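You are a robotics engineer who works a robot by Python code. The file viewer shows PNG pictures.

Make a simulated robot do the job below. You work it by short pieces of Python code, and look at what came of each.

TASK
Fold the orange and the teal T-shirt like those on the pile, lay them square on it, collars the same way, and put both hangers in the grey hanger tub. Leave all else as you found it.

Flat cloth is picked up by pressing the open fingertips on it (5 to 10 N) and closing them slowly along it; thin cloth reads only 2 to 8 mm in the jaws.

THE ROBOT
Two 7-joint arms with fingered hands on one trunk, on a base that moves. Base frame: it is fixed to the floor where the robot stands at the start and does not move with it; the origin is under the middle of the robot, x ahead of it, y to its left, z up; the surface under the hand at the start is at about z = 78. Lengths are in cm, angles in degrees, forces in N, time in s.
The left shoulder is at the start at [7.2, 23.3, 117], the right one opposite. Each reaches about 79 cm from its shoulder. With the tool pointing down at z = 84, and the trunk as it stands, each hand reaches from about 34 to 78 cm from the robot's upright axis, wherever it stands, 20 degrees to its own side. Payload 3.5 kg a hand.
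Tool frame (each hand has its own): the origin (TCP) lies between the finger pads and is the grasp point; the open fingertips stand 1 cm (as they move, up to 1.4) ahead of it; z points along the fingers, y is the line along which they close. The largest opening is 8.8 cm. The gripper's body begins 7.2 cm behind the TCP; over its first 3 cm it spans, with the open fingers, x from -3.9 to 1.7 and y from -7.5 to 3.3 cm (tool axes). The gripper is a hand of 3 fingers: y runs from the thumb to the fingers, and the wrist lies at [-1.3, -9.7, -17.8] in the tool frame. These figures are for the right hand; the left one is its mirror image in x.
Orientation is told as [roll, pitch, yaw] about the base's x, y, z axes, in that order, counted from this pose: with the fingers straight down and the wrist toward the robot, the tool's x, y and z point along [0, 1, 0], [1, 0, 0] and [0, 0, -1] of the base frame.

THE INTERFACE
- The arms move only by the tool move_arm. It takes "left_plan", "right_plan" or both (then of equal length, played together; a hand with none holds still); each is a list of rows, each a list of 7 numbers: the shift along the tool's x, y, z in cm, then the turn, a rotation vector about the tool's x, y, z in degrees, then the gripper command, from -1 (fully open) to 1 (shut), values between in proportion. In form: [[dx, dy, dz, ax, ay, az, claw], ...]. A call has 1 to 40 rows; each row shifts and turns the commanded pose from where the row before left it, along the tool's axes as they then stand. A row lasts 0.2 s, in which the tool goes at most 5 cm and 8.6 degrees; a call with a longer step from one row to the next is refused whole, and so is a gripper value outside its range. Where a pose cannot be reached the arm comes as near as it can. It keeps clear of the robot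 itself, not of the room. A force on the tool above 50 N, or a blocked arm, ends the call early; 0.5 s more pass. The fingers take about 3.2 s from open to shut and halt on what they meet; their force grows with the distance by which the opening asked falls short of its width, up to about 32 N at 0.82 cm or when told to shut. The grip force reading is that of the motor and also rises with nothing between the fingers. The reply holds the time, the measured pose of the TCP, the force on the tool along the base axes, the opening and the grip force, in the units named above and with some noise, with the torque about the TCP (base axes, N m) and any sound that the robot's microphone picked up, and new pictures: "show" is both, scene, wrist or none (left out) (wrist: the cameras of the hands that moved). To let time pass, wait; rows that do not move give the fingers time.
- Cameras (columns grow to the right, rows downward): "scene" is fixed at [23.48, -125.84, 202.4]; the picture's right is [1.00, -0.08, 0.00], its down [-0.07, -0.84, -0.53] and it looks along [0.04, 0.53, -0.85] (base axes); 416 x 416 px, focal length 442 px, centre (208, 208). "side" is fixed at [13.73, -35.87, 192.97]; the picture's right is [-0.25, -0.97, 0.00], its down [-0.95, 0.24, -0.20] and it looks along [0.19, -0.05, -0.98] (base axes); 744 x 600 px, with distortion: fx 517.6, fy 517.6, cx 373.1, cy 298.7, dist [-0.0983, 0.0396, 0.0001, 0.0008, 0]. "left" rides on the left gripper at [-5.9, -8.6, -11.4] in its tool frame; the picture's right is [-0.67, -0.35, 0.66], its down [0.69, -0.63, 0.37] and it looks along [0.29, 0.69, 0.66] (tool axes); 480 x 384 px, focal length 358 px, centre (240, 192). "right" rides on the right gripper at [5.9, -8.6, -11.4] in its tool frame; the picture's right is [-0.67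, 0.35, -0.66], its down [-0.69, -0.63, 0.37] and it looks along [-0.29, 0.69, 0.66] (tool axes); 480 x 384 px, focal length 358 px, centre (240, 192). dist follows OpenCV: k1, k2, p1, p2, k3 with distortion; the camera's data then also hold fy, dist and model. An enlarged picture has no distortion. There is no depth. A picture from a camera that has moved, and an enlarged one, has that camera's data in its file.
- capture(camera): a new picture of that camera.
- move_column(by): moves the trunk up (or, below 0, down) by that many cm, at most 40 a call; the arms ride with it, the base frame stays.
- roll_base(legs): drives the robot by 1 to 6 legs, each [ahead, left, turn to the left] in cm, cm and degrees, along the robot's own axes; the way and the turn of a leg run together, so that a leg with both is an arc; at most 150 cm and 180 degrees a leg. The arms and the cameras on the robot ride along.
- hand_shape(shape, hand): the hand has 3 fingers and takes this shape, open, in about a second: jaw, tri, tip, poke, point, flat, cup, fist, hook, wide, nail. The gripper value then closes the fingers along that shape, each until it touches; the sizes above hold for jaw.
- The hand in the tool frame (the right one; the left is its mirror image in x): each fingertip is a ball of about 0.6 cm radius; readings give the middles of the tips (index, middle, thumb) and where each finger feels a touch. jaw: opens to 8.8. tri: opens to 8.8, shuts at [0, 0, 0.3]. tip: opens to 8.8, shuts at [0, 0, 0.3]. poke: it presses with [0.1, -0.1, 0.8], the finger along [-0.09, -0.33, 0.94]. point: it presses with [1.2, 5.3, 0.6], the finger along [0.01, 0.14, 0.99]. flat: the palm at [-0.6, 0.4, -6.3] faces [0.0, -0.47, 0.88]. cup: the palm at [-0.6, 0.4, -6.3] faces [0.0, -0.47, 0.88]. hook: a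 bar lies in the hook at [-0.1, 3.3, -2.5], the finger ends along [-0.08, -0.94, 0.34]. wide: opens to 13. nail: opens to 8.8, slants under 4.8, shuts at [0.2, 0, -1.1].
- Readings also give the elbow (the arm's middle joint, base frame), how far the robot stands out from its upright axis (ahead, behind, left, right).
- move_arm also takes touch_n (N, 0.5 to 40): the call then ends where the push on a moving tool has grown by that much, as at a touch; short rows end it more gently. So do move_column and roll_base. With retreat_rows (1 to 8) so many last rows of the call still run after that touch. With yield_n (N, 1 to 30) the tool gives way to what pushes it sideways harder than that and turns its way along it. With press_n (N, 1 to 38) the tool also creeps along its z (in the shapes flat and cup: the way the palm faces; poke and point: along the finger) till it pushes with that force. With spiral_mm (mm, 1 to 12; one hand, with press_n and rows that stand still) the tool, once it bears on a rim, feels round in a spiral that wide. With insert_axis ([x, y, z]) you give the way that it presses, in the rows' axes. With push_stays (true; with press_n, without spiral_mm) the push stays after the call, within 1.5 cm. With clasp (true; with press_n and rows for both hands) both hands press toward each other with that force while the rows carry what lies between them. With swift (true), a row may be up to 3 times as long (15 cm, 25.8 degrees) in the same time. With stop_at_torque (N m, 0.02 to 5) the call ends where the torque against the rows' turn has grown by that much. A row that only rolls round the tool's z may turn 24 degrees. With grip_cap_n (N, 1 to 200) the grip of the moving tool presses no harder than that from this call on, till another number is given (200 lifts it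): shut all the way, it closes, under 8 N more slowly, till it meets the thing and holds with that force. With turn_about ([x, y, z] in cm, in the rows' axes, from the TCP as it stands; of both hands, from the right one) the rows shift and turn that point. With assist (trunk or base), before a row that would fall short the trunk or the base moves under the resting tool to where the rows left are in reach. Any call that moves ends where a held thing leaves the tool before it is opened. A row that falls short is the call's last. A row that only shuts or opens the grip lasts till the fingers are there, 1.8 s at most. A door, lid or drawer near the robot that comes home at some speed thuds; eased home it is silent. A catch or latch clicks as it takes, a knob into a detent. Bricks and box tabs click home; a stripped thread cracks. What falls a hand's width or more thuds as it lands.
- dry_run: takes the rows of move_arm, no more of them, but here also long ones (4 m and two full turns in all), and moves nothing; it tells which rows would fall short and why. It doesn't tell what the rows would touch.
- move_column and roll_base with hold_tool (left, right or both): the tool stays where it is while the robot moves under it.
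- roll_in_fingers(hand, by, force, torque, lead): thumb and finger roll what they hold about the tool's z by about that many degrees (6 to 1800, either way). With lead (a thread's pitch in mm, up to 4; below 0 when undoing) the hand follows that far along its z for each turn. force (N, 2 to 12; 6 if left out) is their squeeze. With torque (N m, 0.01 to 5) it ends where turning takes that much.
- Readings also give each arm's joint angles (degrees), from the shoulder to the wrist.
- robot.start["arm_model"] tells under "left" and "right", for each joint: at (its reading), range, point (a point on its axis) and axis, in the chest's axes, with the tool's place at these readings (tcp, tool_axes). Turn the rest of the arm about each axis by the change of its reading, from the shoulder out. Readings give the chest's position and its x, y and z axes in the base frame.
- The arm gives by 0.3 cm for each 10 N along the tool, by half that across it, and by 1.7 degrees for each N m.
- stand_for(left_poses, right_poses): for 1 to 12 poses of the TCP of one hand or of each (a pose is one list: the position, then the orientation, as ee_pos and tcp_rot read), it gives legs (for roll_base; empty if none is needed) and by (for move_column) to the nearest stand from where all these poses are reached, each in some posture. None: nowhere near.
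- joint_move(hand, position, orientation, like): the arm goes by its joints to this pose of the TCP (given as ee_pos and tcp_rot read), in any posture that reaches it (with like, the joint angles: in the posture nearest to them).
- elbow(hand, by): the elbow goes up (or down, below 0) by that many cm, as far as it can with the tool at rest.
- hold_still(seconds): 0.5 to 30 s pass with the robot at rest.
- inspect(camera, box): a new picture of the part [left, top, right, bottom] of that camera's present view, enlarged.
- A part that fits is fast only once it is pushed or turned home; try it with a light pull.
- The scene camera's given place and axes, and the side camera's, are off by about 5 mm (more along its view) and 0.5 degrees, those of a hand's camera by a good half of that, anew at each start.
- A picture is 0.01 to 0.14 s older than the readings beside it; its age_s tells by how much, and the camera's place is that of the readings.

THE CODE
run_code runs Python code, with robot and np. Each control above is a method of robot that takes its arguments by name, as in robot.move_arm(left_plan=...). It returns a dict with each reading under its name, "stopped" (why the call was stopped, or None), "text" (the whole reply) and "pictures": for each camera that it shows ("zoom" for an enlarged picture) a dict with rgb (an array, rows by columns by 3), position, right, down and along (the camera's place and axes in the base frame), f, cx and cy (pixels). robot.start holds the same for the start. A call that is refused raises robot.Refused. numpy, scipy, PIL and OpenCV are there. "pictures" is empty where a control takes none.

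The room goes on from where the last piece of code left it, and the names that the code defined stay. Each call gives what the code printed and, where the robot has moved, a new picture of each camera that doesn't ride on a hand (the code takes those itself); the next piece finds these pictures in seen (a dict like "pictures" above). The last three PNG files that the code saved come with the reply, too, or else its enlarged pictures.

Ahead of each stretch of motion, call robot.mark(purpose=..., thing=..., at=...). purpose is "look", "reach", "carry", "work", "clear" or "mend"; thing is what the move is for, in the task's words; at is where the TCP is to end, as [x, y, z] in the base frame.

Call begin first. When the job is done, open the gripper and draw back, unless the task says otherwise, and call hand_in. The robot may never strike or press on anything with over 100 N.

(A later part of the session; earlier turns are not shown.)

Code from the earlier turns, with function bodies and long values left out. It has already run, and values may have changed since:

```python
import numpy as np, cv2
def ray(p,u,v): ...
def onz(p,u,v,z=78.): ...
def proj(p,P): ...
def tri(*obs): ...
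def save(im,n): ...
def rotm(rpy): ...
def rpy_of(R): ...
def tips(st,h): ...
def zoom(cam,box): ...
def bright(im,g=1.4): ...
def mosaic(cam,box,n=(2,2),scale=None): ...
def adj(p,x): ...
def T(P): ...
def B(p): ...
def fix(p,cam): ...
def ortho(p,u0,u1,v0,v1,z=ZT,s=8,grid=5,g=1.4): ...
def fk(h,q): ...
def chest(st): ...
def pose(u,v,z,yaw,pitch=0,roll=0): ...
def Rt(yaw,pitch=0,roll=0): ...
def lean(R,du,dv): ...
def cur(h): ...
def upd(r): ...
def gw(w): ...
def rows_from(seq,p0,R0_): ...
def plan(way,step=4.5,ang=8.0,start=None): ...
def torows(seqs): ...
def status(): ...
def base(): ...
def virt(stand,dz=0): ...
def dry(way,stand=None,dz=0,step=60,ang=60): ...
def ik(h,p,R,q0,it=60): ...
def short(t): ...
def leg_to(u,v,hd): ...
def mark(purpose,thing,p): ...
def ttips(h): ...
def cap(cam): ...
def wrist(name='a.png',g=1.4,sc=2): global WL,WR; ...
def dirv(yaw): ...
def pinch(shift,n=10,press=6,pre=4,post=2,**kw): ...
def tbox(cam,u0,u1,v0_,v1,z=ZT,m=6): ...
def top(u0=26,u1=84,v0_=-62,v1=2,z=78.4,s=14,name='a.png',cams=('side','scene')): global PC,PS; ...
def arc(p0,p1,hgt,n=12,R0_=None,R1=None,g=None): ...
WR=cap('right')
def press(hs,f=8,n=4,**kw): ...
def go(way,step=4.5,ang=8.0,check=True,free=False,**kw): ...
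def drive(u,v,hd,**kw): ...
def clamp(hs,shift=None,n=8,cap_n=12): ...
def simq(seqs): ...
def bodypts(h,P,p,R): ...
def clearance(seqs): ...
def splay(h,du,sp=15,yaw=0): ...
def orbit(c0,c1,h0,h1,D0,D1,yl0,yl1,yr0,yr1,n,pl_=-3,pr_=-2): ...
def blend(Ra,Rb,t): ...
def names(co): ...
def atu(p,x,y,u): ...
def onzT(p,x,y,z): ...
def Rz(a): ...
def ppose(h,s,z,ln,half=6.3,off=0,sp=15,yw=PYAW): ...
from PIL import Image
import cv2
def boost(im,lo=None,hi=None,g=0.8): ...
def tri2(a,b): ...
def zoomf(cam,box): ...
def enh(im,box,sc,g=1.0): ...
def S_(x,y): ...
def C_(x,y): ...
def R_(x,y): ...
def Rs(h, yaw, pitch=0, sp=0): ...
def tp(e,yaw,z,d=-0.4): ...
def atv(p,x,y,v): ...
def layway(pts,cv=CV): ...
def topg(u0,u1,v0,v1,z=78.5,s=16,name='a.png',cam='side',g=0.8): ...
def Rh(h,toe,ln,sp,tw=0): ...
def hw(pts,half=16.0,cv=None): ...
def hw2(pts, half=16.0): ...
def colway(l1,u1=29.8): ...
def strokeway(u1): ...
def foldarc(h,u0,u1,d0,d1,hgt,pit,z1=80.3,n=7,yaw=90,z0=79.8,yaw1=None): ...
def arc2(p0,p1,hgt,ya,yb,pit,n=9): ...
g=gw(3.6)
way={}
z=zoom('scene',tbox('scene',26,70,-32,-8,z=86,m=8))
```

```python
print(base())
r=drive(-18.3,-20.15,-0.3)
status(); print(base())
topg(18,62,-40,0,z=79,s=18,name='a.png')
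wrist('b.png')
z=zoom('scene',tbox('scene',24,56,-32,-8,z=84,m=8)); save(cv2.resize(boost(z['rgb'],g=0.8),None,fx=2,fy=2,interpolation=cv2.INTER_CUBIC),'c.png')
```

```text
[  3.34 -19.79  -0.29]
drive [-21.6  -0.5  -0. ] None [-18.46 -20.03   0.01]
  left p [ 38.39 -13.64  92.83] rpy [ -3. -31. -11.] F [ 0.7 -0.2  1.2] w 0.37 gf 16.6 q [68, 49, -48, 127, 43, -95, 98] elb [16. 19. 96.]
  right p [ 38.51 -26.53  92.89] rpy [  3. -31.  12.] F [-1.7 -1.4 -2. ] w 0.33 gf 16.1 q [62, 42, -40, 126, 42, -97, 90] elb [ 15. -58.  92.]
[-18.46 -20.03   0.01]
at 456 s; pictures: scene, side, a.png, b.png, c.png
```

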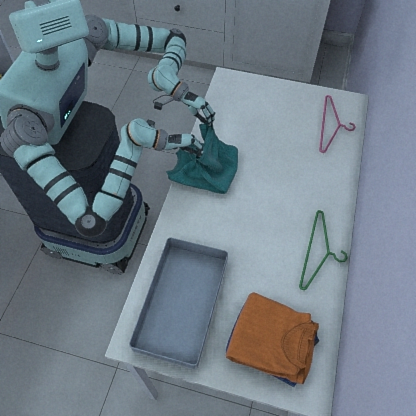

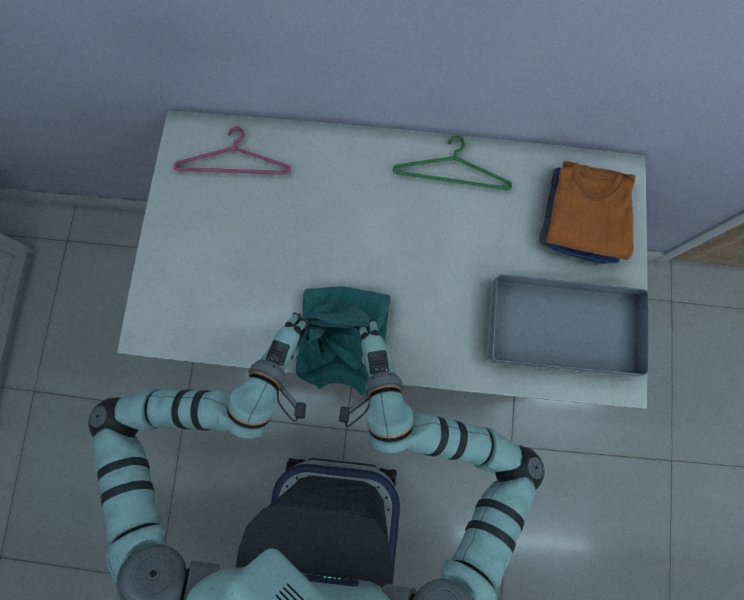

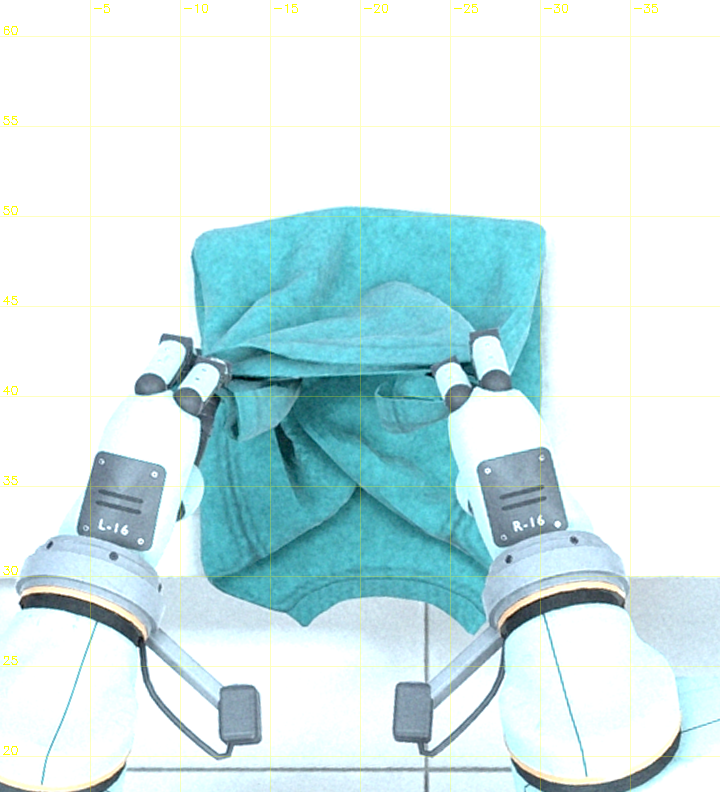

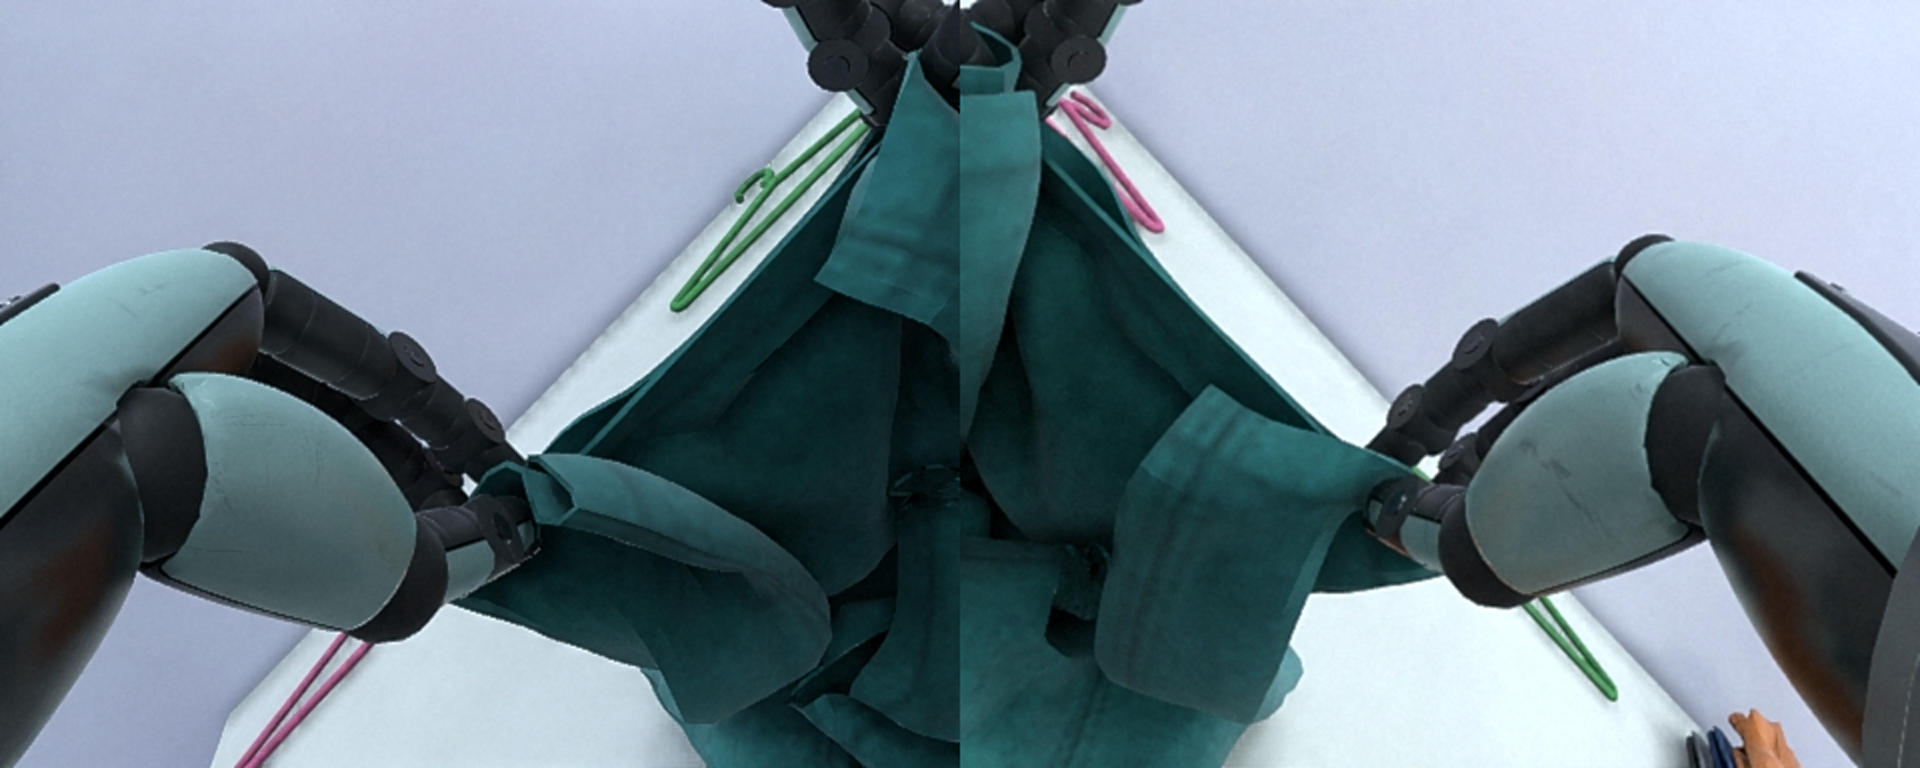

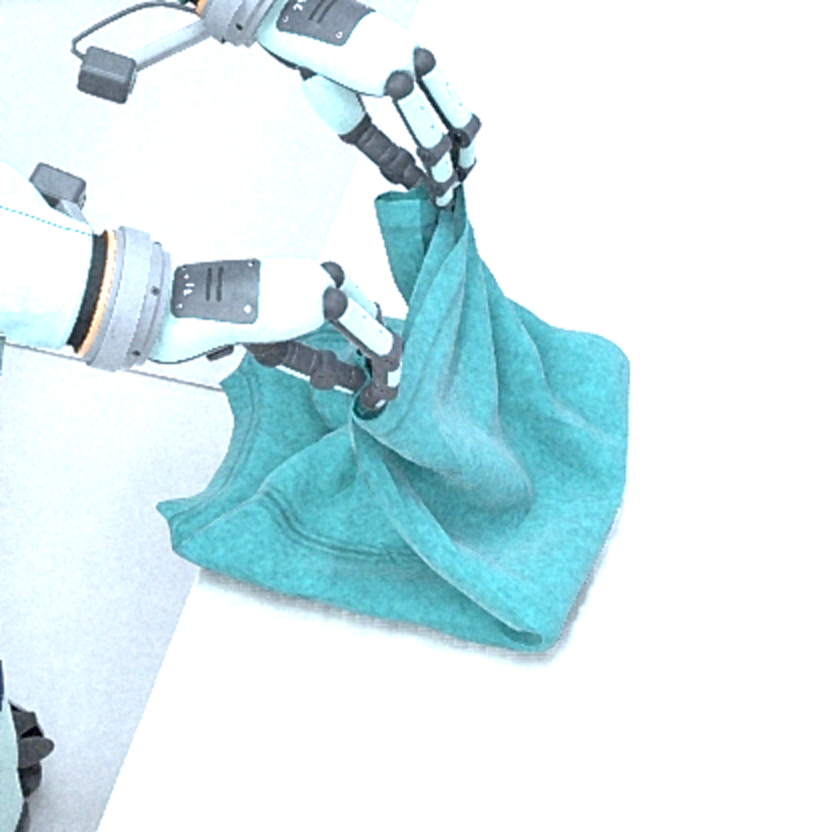

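```python
way={}
for h,v in (('left',-13.65),('right',-26.65)):
    Ra=cur(h)[1]; Rb=splay(h,62)
    way[h]=[(np.array([u,v,z]),blend(Ra,Rb,t),None) for u,z,t in [(35.6,90.7,0.35),(33.2,88.0,0.7),(31.5,85.0,1.0)]]
clearance(plan(way))
r=go(way,step=2.0,ang=6)
status()
topg(18,62,-40,0,z=79.5,s=18,name='a.png')
wrist('b.png')
z=zoom('scene',tbox('scene',24,56,-32,-8,z=81,m=5)); save(cv2.resize(boost(z['rgb'],g=0.8),None,fx=2,fy=2,interpolation=cv2.INTER_CUBIC),'c.png')
```

```text
arm gap min 3.1 at row 6/6; lowest link z 77.3; ik err 0.00 0.00 end q [ 44.  45. -67. 127. -33. -86. 123.] [ 36.  41. -59. 127. -38. -77. 115.]
   ["left joints allow a turn about the tool's z of: [210.0, -80.0]", "right joints allow a turn about the tool's z of: [70.0, -210.0]", 'stops so far: 1, the hardest at 55 N']
  left p [ 31.42 -13.64  84.97] rpy [-15. -62.  -0.] F [ 0.1 -2.   1.6] w 0.33 gf 15.7 q [44, 45, -68, 128, -32, -86, 123] elb [ 7. 21. 86.]
  right p [ 31.49 -26.66  85.03] rpy [ 15. -62.  -0.] F [-1.3 -0.6 -0.9] w 0.33 gf 15.7 q [37, 41, -60, 128, -37, -78, 115] elb [  5. -60.  83.]
at 458 s; pictures: scene, side, a.png, b.png, c.png
```

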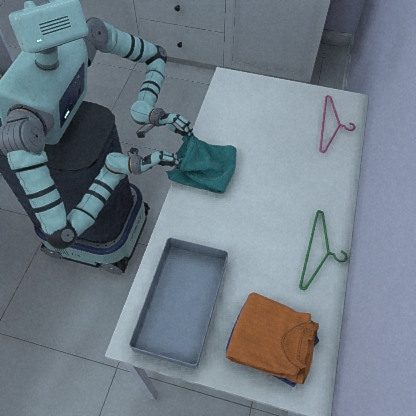

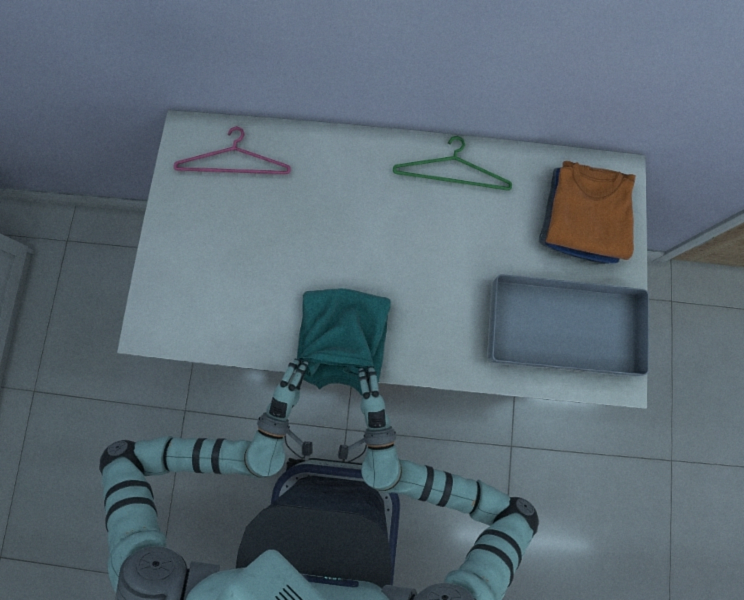

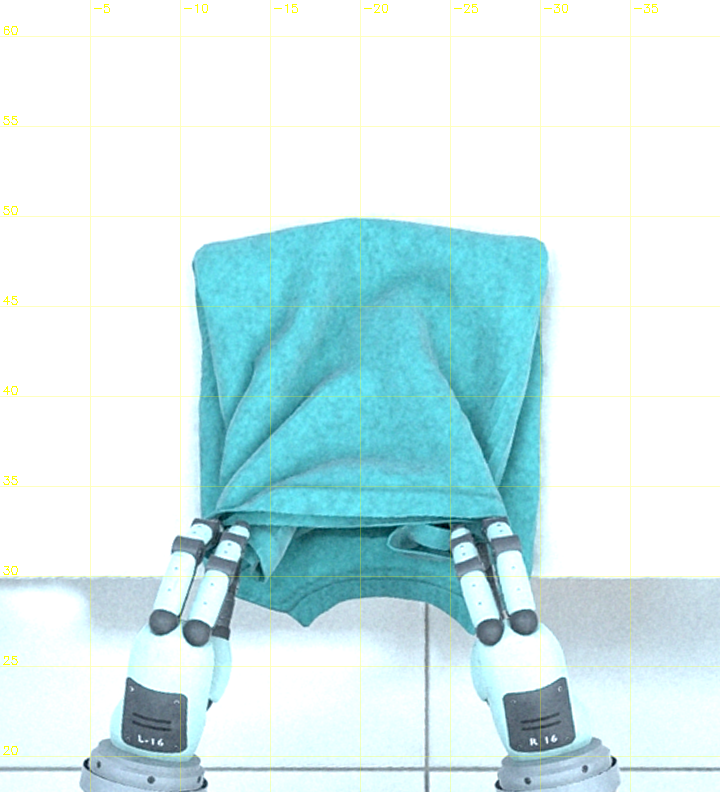

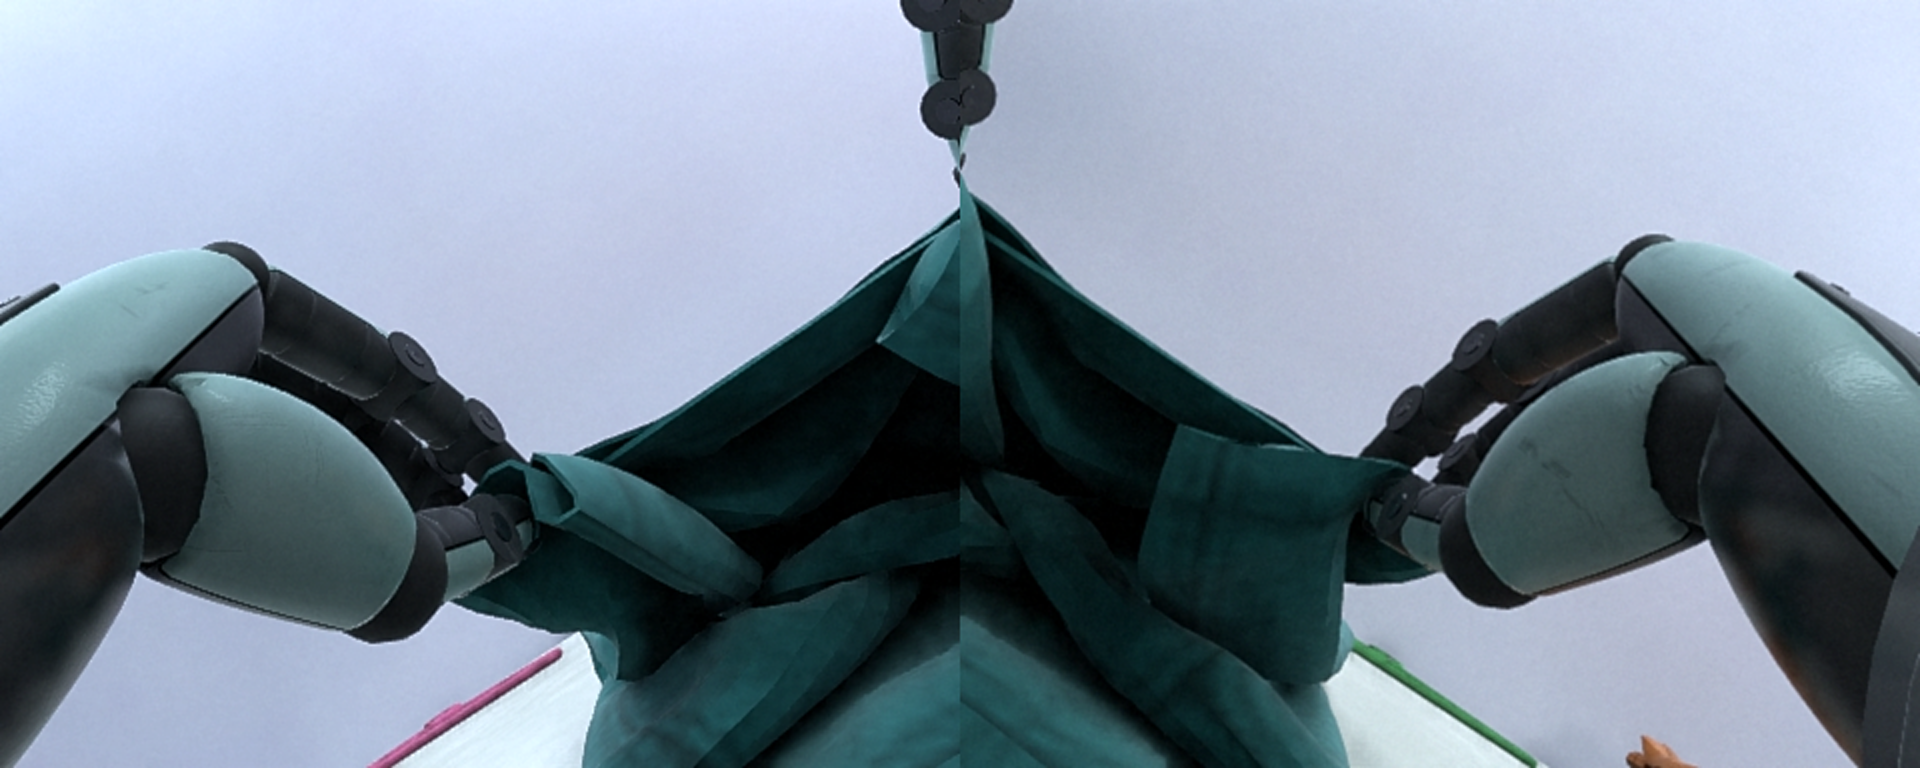

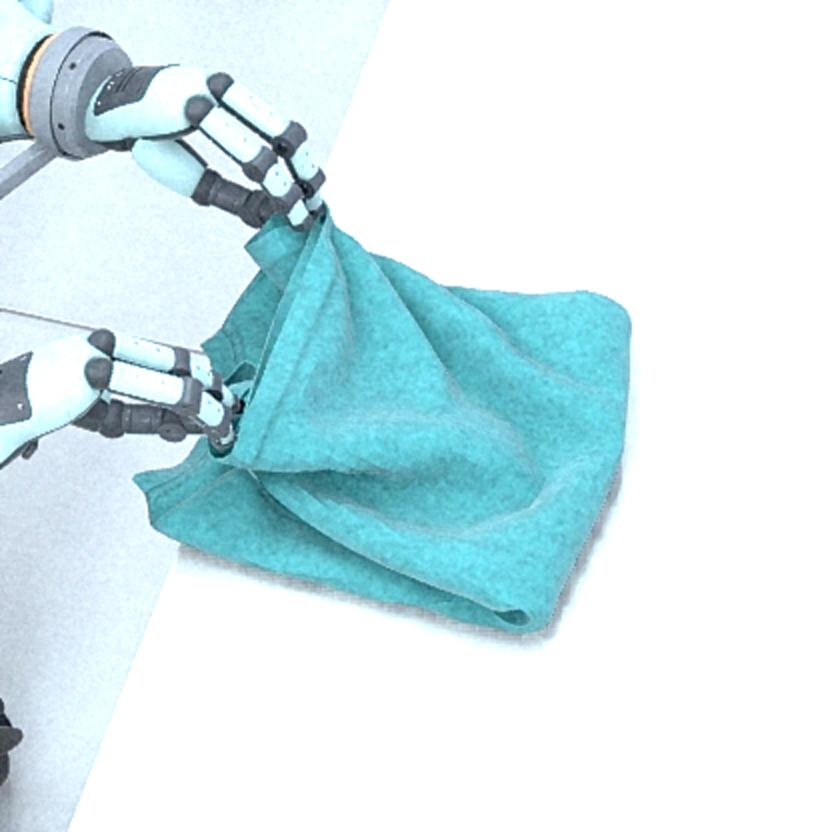

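```python
CVt=-20.35
way={}
for h,sg in (('left',1),('right',-1)):
    Rb=splay(h,68)
    way[h]=[(np.array([u,CVt+sg*d,z]),Rb,None) for u,d,z in [(30.3,6.75,83.0),(29.5,7.0,81.7),(29.1,7.2,80.9)]]
r=go(way,step=1.2,ang=4)
status()
topg(18,62,-40,0,z=79.5,s=18,name='a.png')
wrist('b.png')
z=zoom('scene',tbox('scene',24,56,-32,-8,z=81,m=5)); save(cv2.resize(boost(z['rgb'],g=0.8),None,fx=2,fy=2,interpolation=cv2.INTER_CUBIC),'c.png')
```

```text
["left joints allow a turn about the tool's z of: [190.0, -100.0]", "right joints allow a turn about the tool's z of: [90.0, -190.0]", 'stops so far: 1, the hardest at 55 N']
  left p [ 29.13 -13.18  80.97] rpy [-16. -68.   1.] F [ 0.9 -1.7  1.4] w 0.33 gf 16.4 q [38, 44, -73, 121, -49, -87, 132] elb [ 5. 20. 84.]
  right p [ 29.05 -27.56  80.96] rpy [ 15. -68.   0.] F [-1.4 -0.8  0.6] w 0.33 gf 15.9 q [32, 42, -65, 121, -56, -77, 127] elb [  2. -61.  82.]
at 460 s; pictures: scene, side, a.png, b.png, c.png
```

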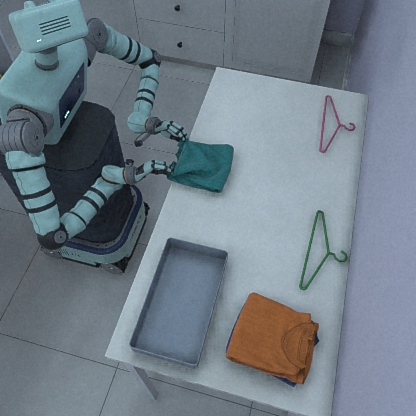

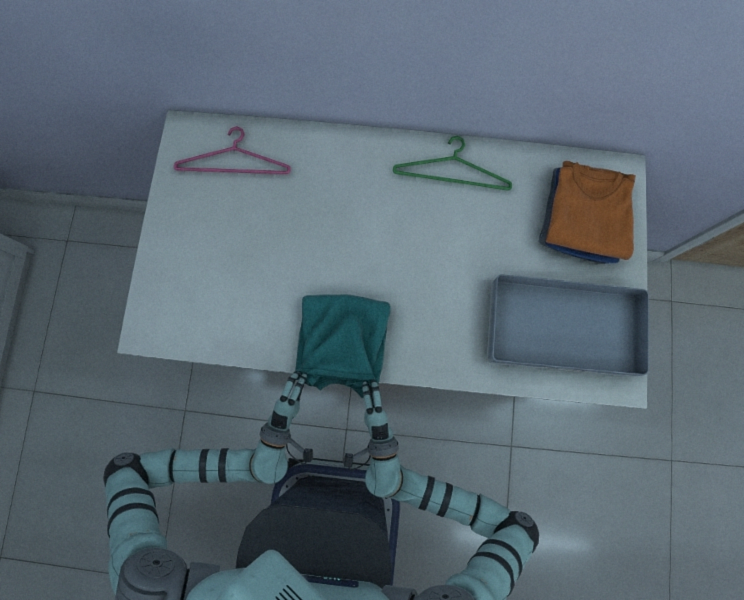

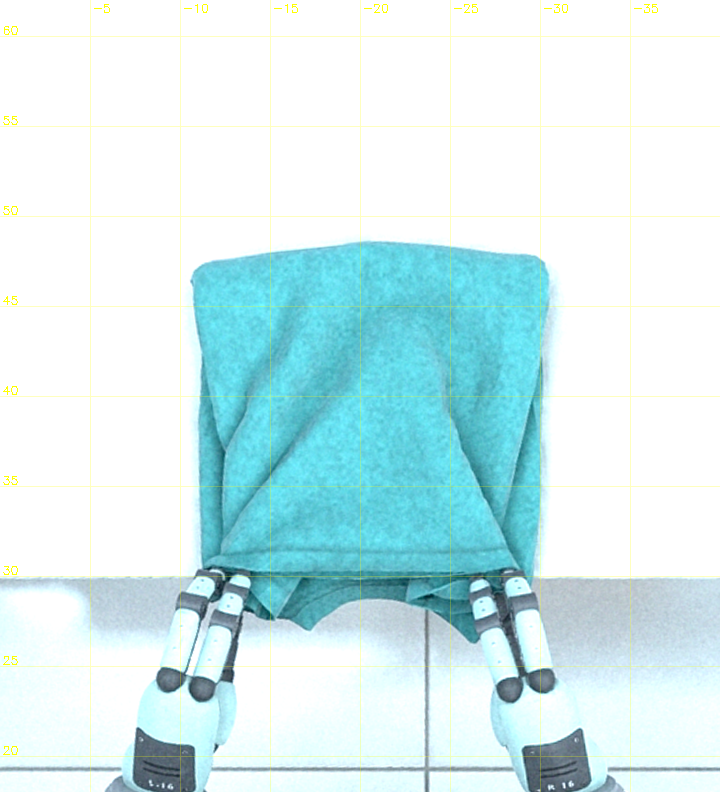

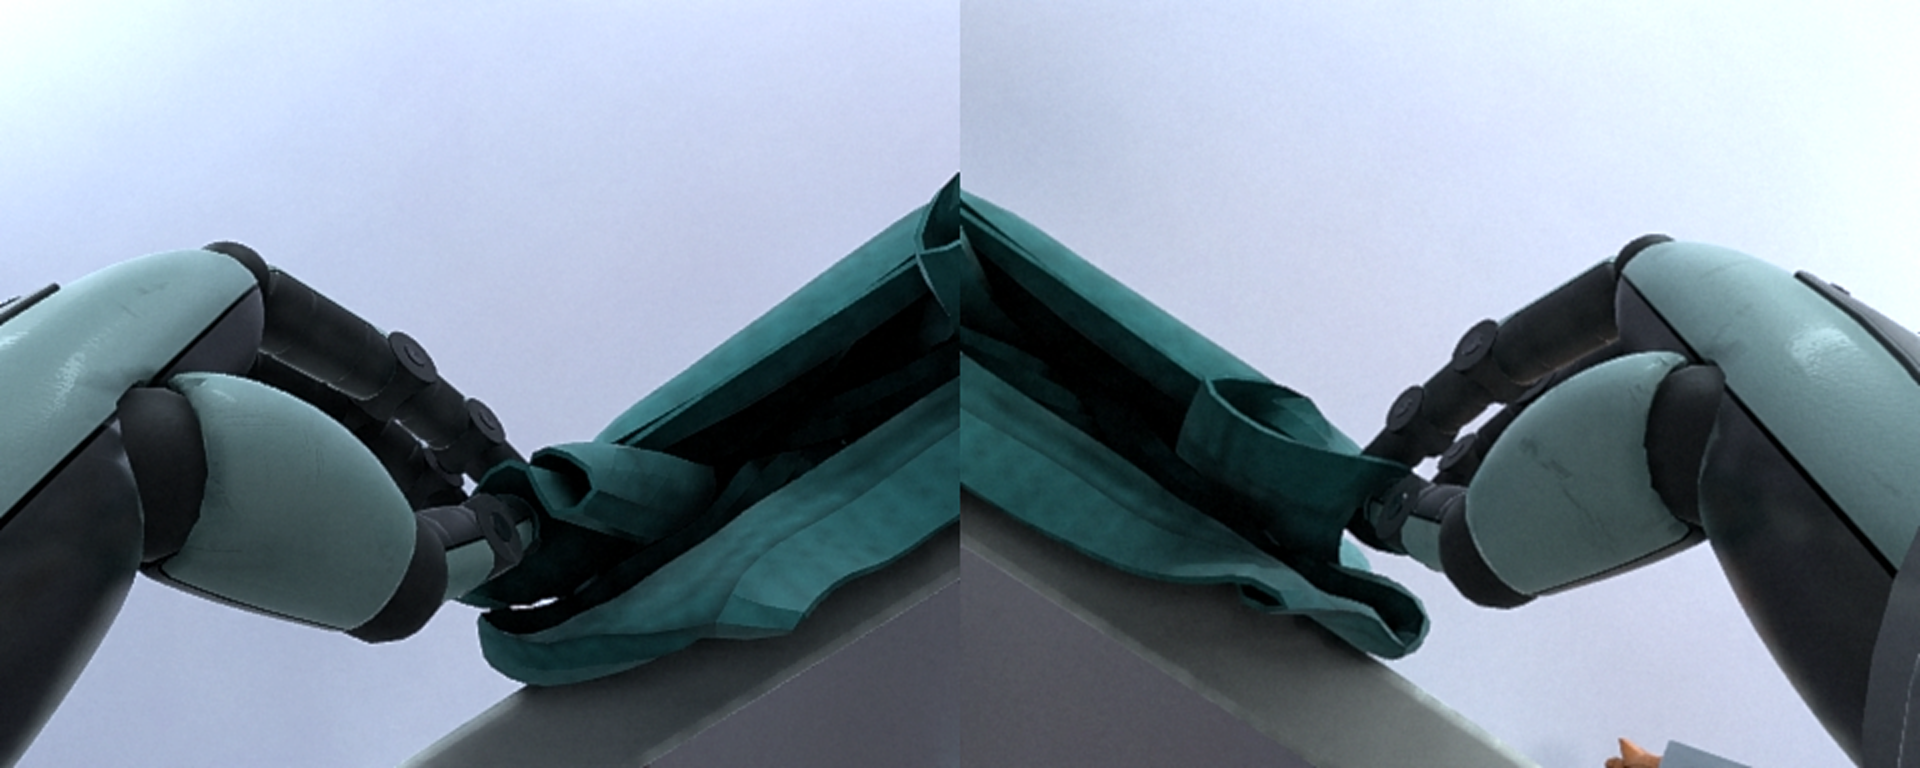

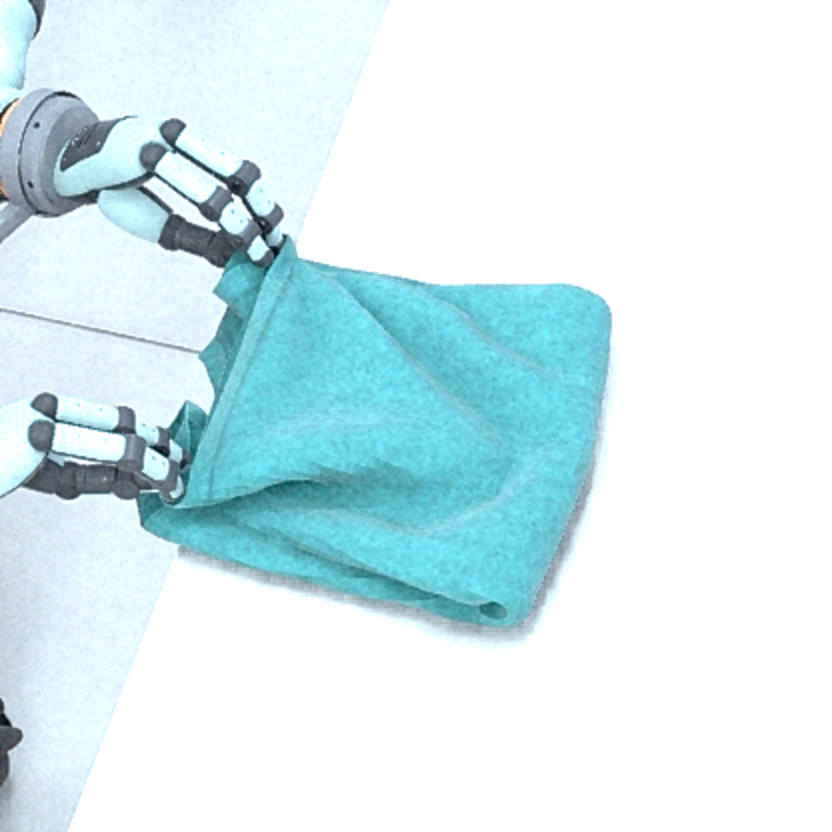

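```python
way={h:[(np.array([28.2,CVt+sg*7.3,80.7]),splay(h,68),None,2)] for h,sg in (('left',1),('right',-1))}
r=go(way,step=1.2,ang=4)
mark('clear','teal T-shirt',[23.0,CVt+7.6,80.3])
way={}
for h,sg in (('left',1),('right',-1)):
    Rb=splay(h,68)
    way[h]=[(np.array([28.0,CVt+sg*7.3,80.5]),Rb,gw(1.6),3),(np.array([26.2,CVt+sg*7.5,80.3]),Rb,gw(2.0),3),(np.array([23.0,CVt+sg*7.7,80.3]),Rb,gw(2.4),3)]
r=go(way,step=1.5,ang=4,free=True)
status()
topg(18,56,-40,0,z=79.5,s=20,name='a.png')
wrist('b.png')
z=zoom('scene',tbox('scene',24,56,-32,-8,z=81,m=5)); save(cv2.resize(boost(z['rgb'],g=0.8),None,fx=2,fy=2,interpolation=cv2.INTER_CUBIC),'c.png')
```

```text
["left joints allow a turn about the tool's z of: [190.0, -100.0]", "right joints allow a turn about the tool's z of: [90.0, -190.0]", 'stops so far: 1, the hardest at 55 N']
   ["left joints allow a turn about the tool's z of: [180.0, -100.0]", "right joints allow a turn about the tool's z of: [90.0, -180.0]", 'stops so far: 1, the hardest at 55 N']
  left p [ 22.97 -12.67  80.34] rpy [-16. -68.   1.] F [ 1.4 -1.2  1.9] w 2.29 gf 0.0 q [33, 44, -78, 126, -55, -93, 132] elb [ 2. 21. 83.]
  right p [ 23.04 -28.09  80.34] rpy [ 15. -68.   0.] F [-1.2  0.1 -0.6] w 2.29 gf 0.1 q [25, 43, -70, 127, -61, -83, 128] elb [ -2. -62.  81.]
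at 467 s; pictures: scene, side, a.png, b.png, c.png
```

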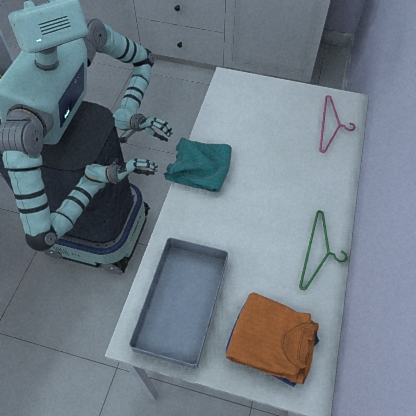

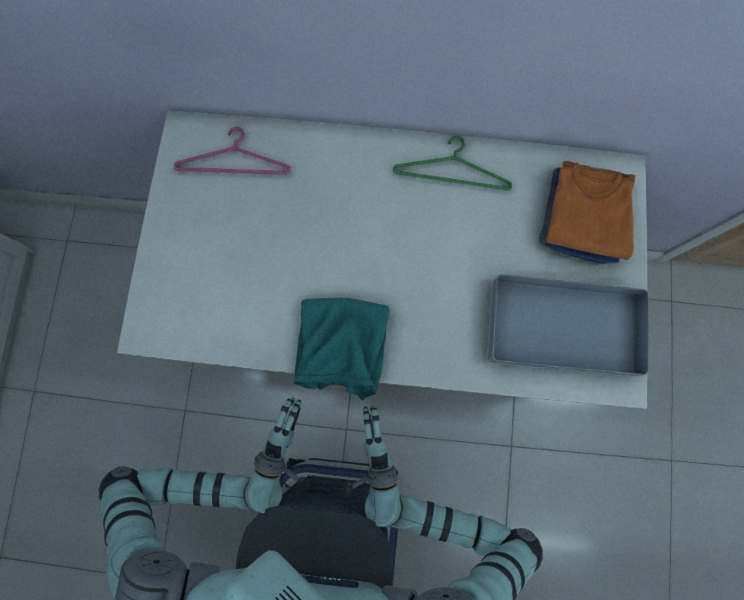

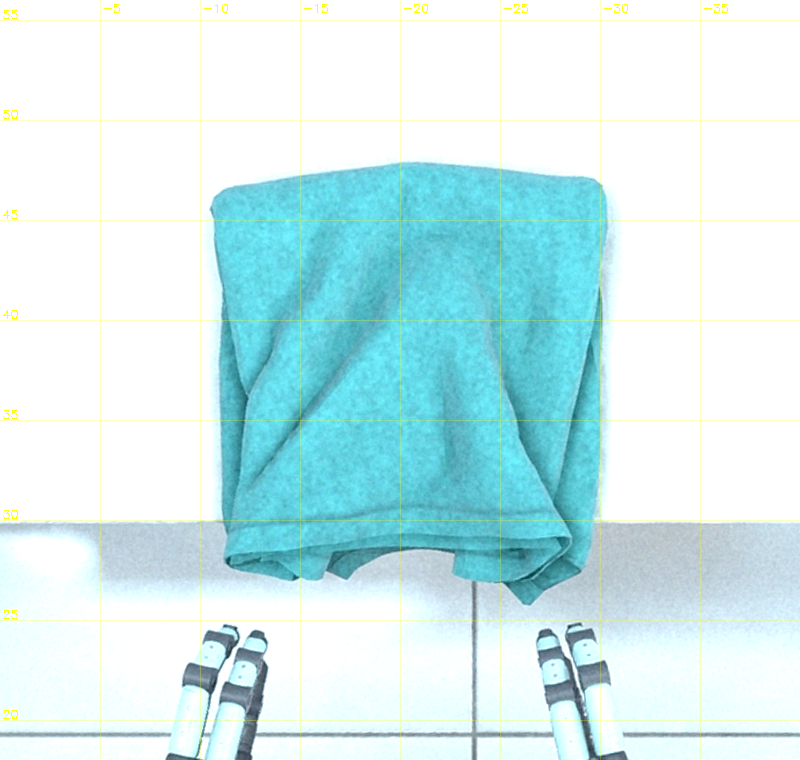

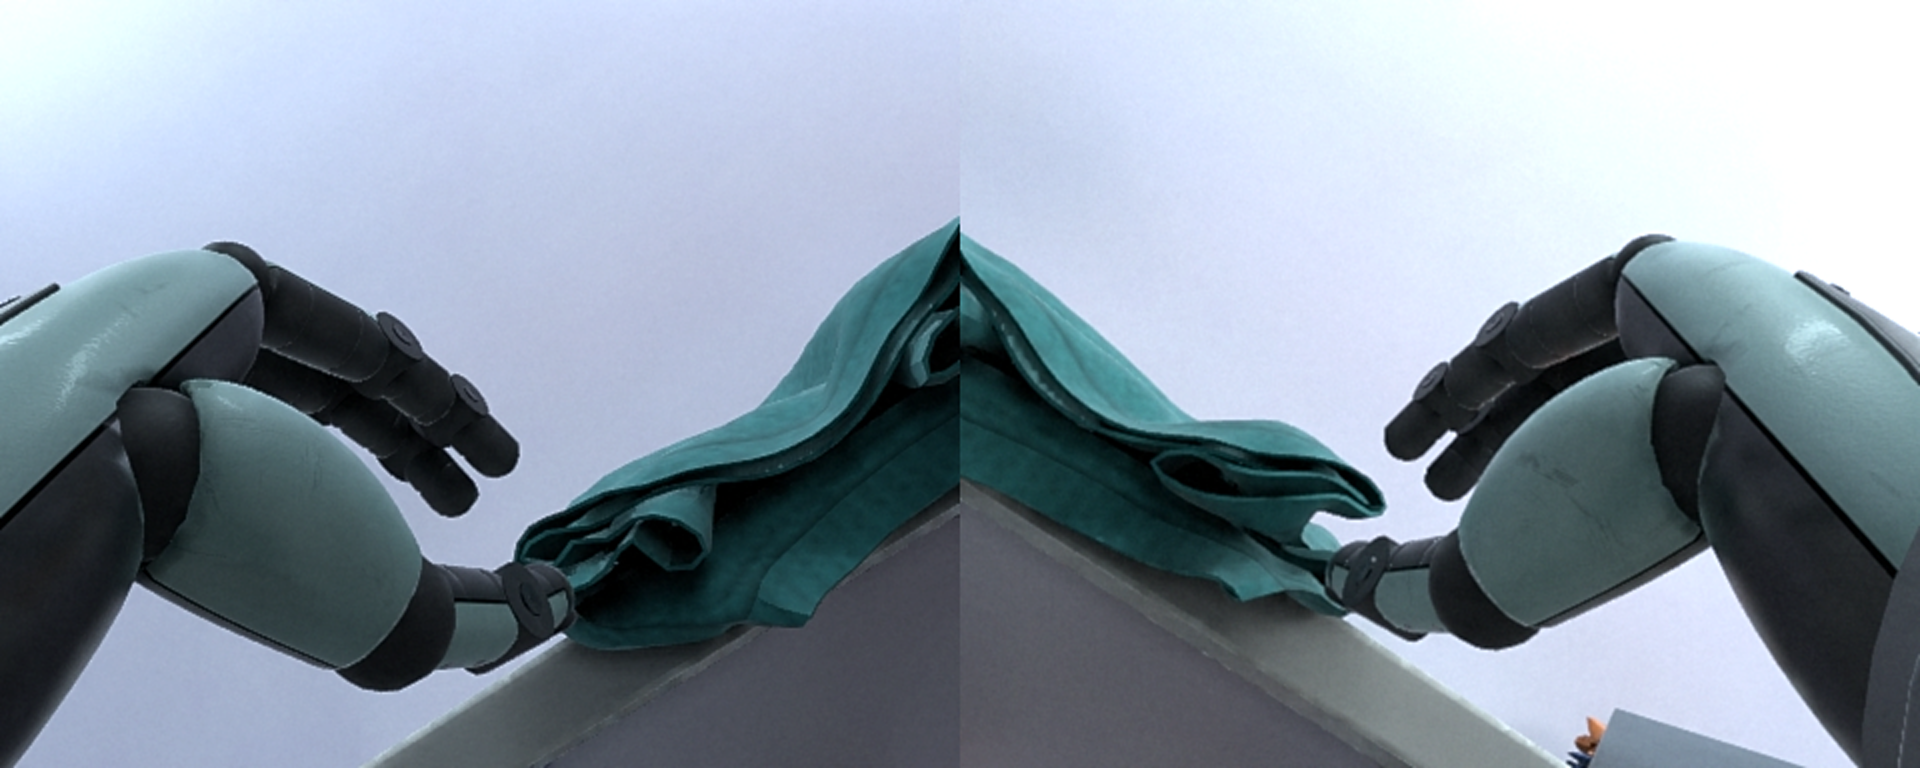

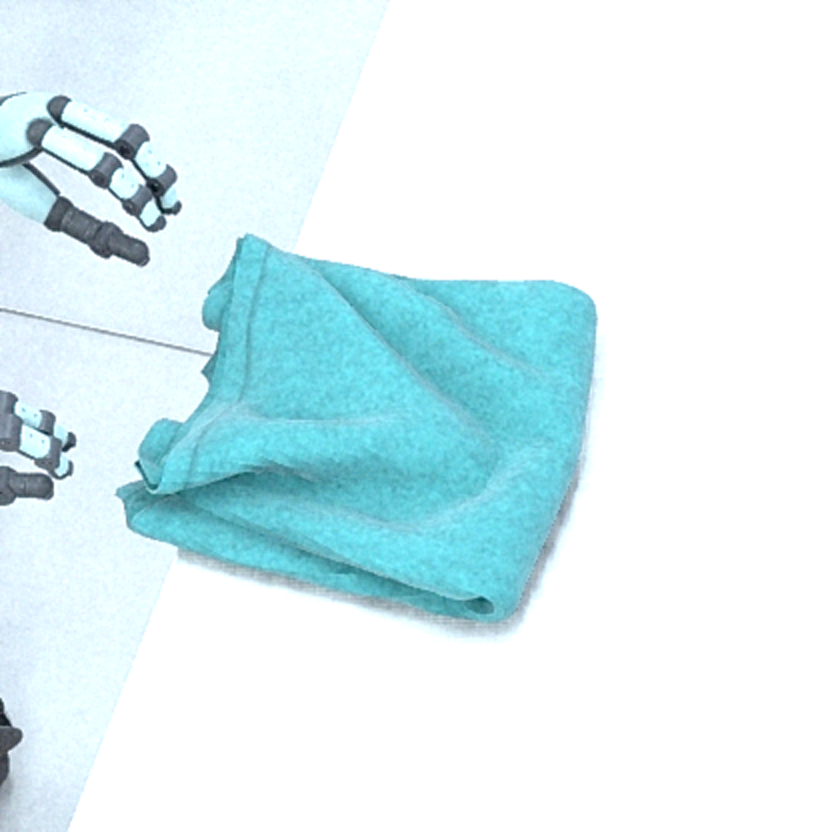

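```python
def atvT(p,x,y,v):
    o,d=ray(p,x,y); o2=T(o); d2=T(o+d)-o2; t=(v-o2[1])/d2[1]; return o2+t*d2
def atuT(p,x,y,u):
    o,d=ray(p,x,y); o2=T(o); d2=T(o+d)-o2; t=(u-o2[0])/d2[0]; return o2+t*d2
for n,p,x,y,u in [('R top',WR,1300-960,428,29.2),('R corner',WR,1384-960,505,29.0),('R flap',WR,1155-960,462,27.0),('R mid',WR,1240-960,422,29.5),('L corner',WL,518,550,28),('L top',WL,600,488,28.5),('L flap',WL,705,555,27.2),('L collar',WL,805,625,27),('L shoulder',WL,590,645,28.7),('R shoulder',WR,1340-960,612,27.5),('R collar',WR,1243-960,600,26)]:
    print(n,atuT(p,x/2,y/2,u).round(1))
zf=fix(z,'scene'); ps=zoomf('side',tbox('side',24,50,-32,-8,z=80,m=2)); Image.fromarray(boost(ps['rgb'],g=0.8)).save('a.png')
```

```text
R top [ 29.2 -24.9  82. ]
R corner [ 29.  -28.2  81.4]
R flap [ 27.  -22.5  78.8]
R mid [ 29.5 -23.4  81.2]
L corner [ 28.  -11.4  80.5]
L top [ 28.5 -14.3  80.8]
L flap [ 27.2 -15.6  77.7]
L collar [ 27.  -16.6  75.3]
L shoulder [ 28.7 -11.7  77.4]
R shoulder [ 27.5 -28.5  78.2]
R collar [ 26.  -26.2  77.2]
at 467 s; pictures: a.png
```

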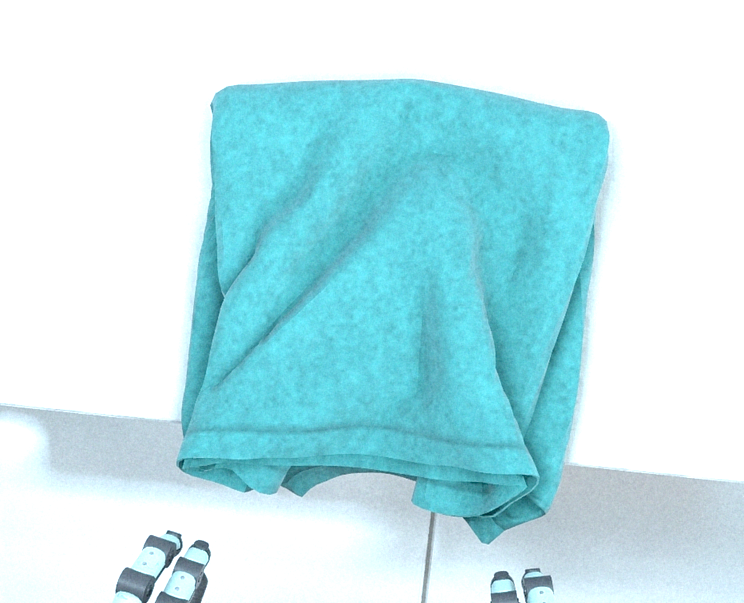

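```python
VL,VR=-13.75,-26.55
mark('reach','teal T-shirt',[31.1,VL,80.4])
way={'left':[(np.array([24.3,VL+0.7,78.8]),splay('left',75),gw(7.2),8),(np.array([29.5,VL,78.8]),splay('left',75),None,4)],
     'right':[(np.array([23.6,VR-0.9,79.2]),splay('right',75),gw(7.2),8),(np.array([29.5,VR,79.3]),splay('right',75),None,4)]}
clearance(plan(way))
r=go(way,step=1.6,ang=4)
status(); print(ttips('left'),ttips('right'))
wrist('b.png')
z=zoom('scene',tbox('scene',22,44,-32,-8,z=80,m=4)); save(cv2.resize(boost(z['rgb'],g=0.8),None,fx=2,fy=2,interpolation=cv2.INTER_CUBIC),'c.png')
```

```text
arm gap min 2.9 at row 12/12; lowest link z 68.6; ik err 0.01 0.01 end q [ 39.  40. -76. 110. -59. -90. 142.] [ 33.  38. -68. 111. -66. -80. 137.]
   ["left joints allow a turn about the tool's z of: [190.0, -100.0]", "right joints allow a turn about the tool's z of: [100.0, -200.0]", 'stops so far: 1, the hardest at 55 N']
  left p [ 29.49 -13.69  78.81] rpy [-15. -75.   0.] F [ 0.  -0.6  2.5] w 7.33 gf 0.1 q [39, 40, -76, 110, -59, -90, 142] elb [ 5. 19. 83.]
  right p [ 29.53 -26.56  79.3 ] rpy [ 15. -75.  -1.] F [-2.9 -2.  -0.9] w 7.33 gf 0.1 q [32, 38, -68, 111, -66, -81, 136] elb [  2. -59.  81.]
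[[ 30.83 -14.25  82.7 ]
 [ 30.96 -12.72  82.71]
 [ 28.75 -13.83  74.58]] [[ 30.92 -25.97  83.31]
 [ 31.23 -27.32  83.28]
 [ 28.63 -26.41  75.08]]
at 471 s; pictures: scene, side, b.png, c.png
```

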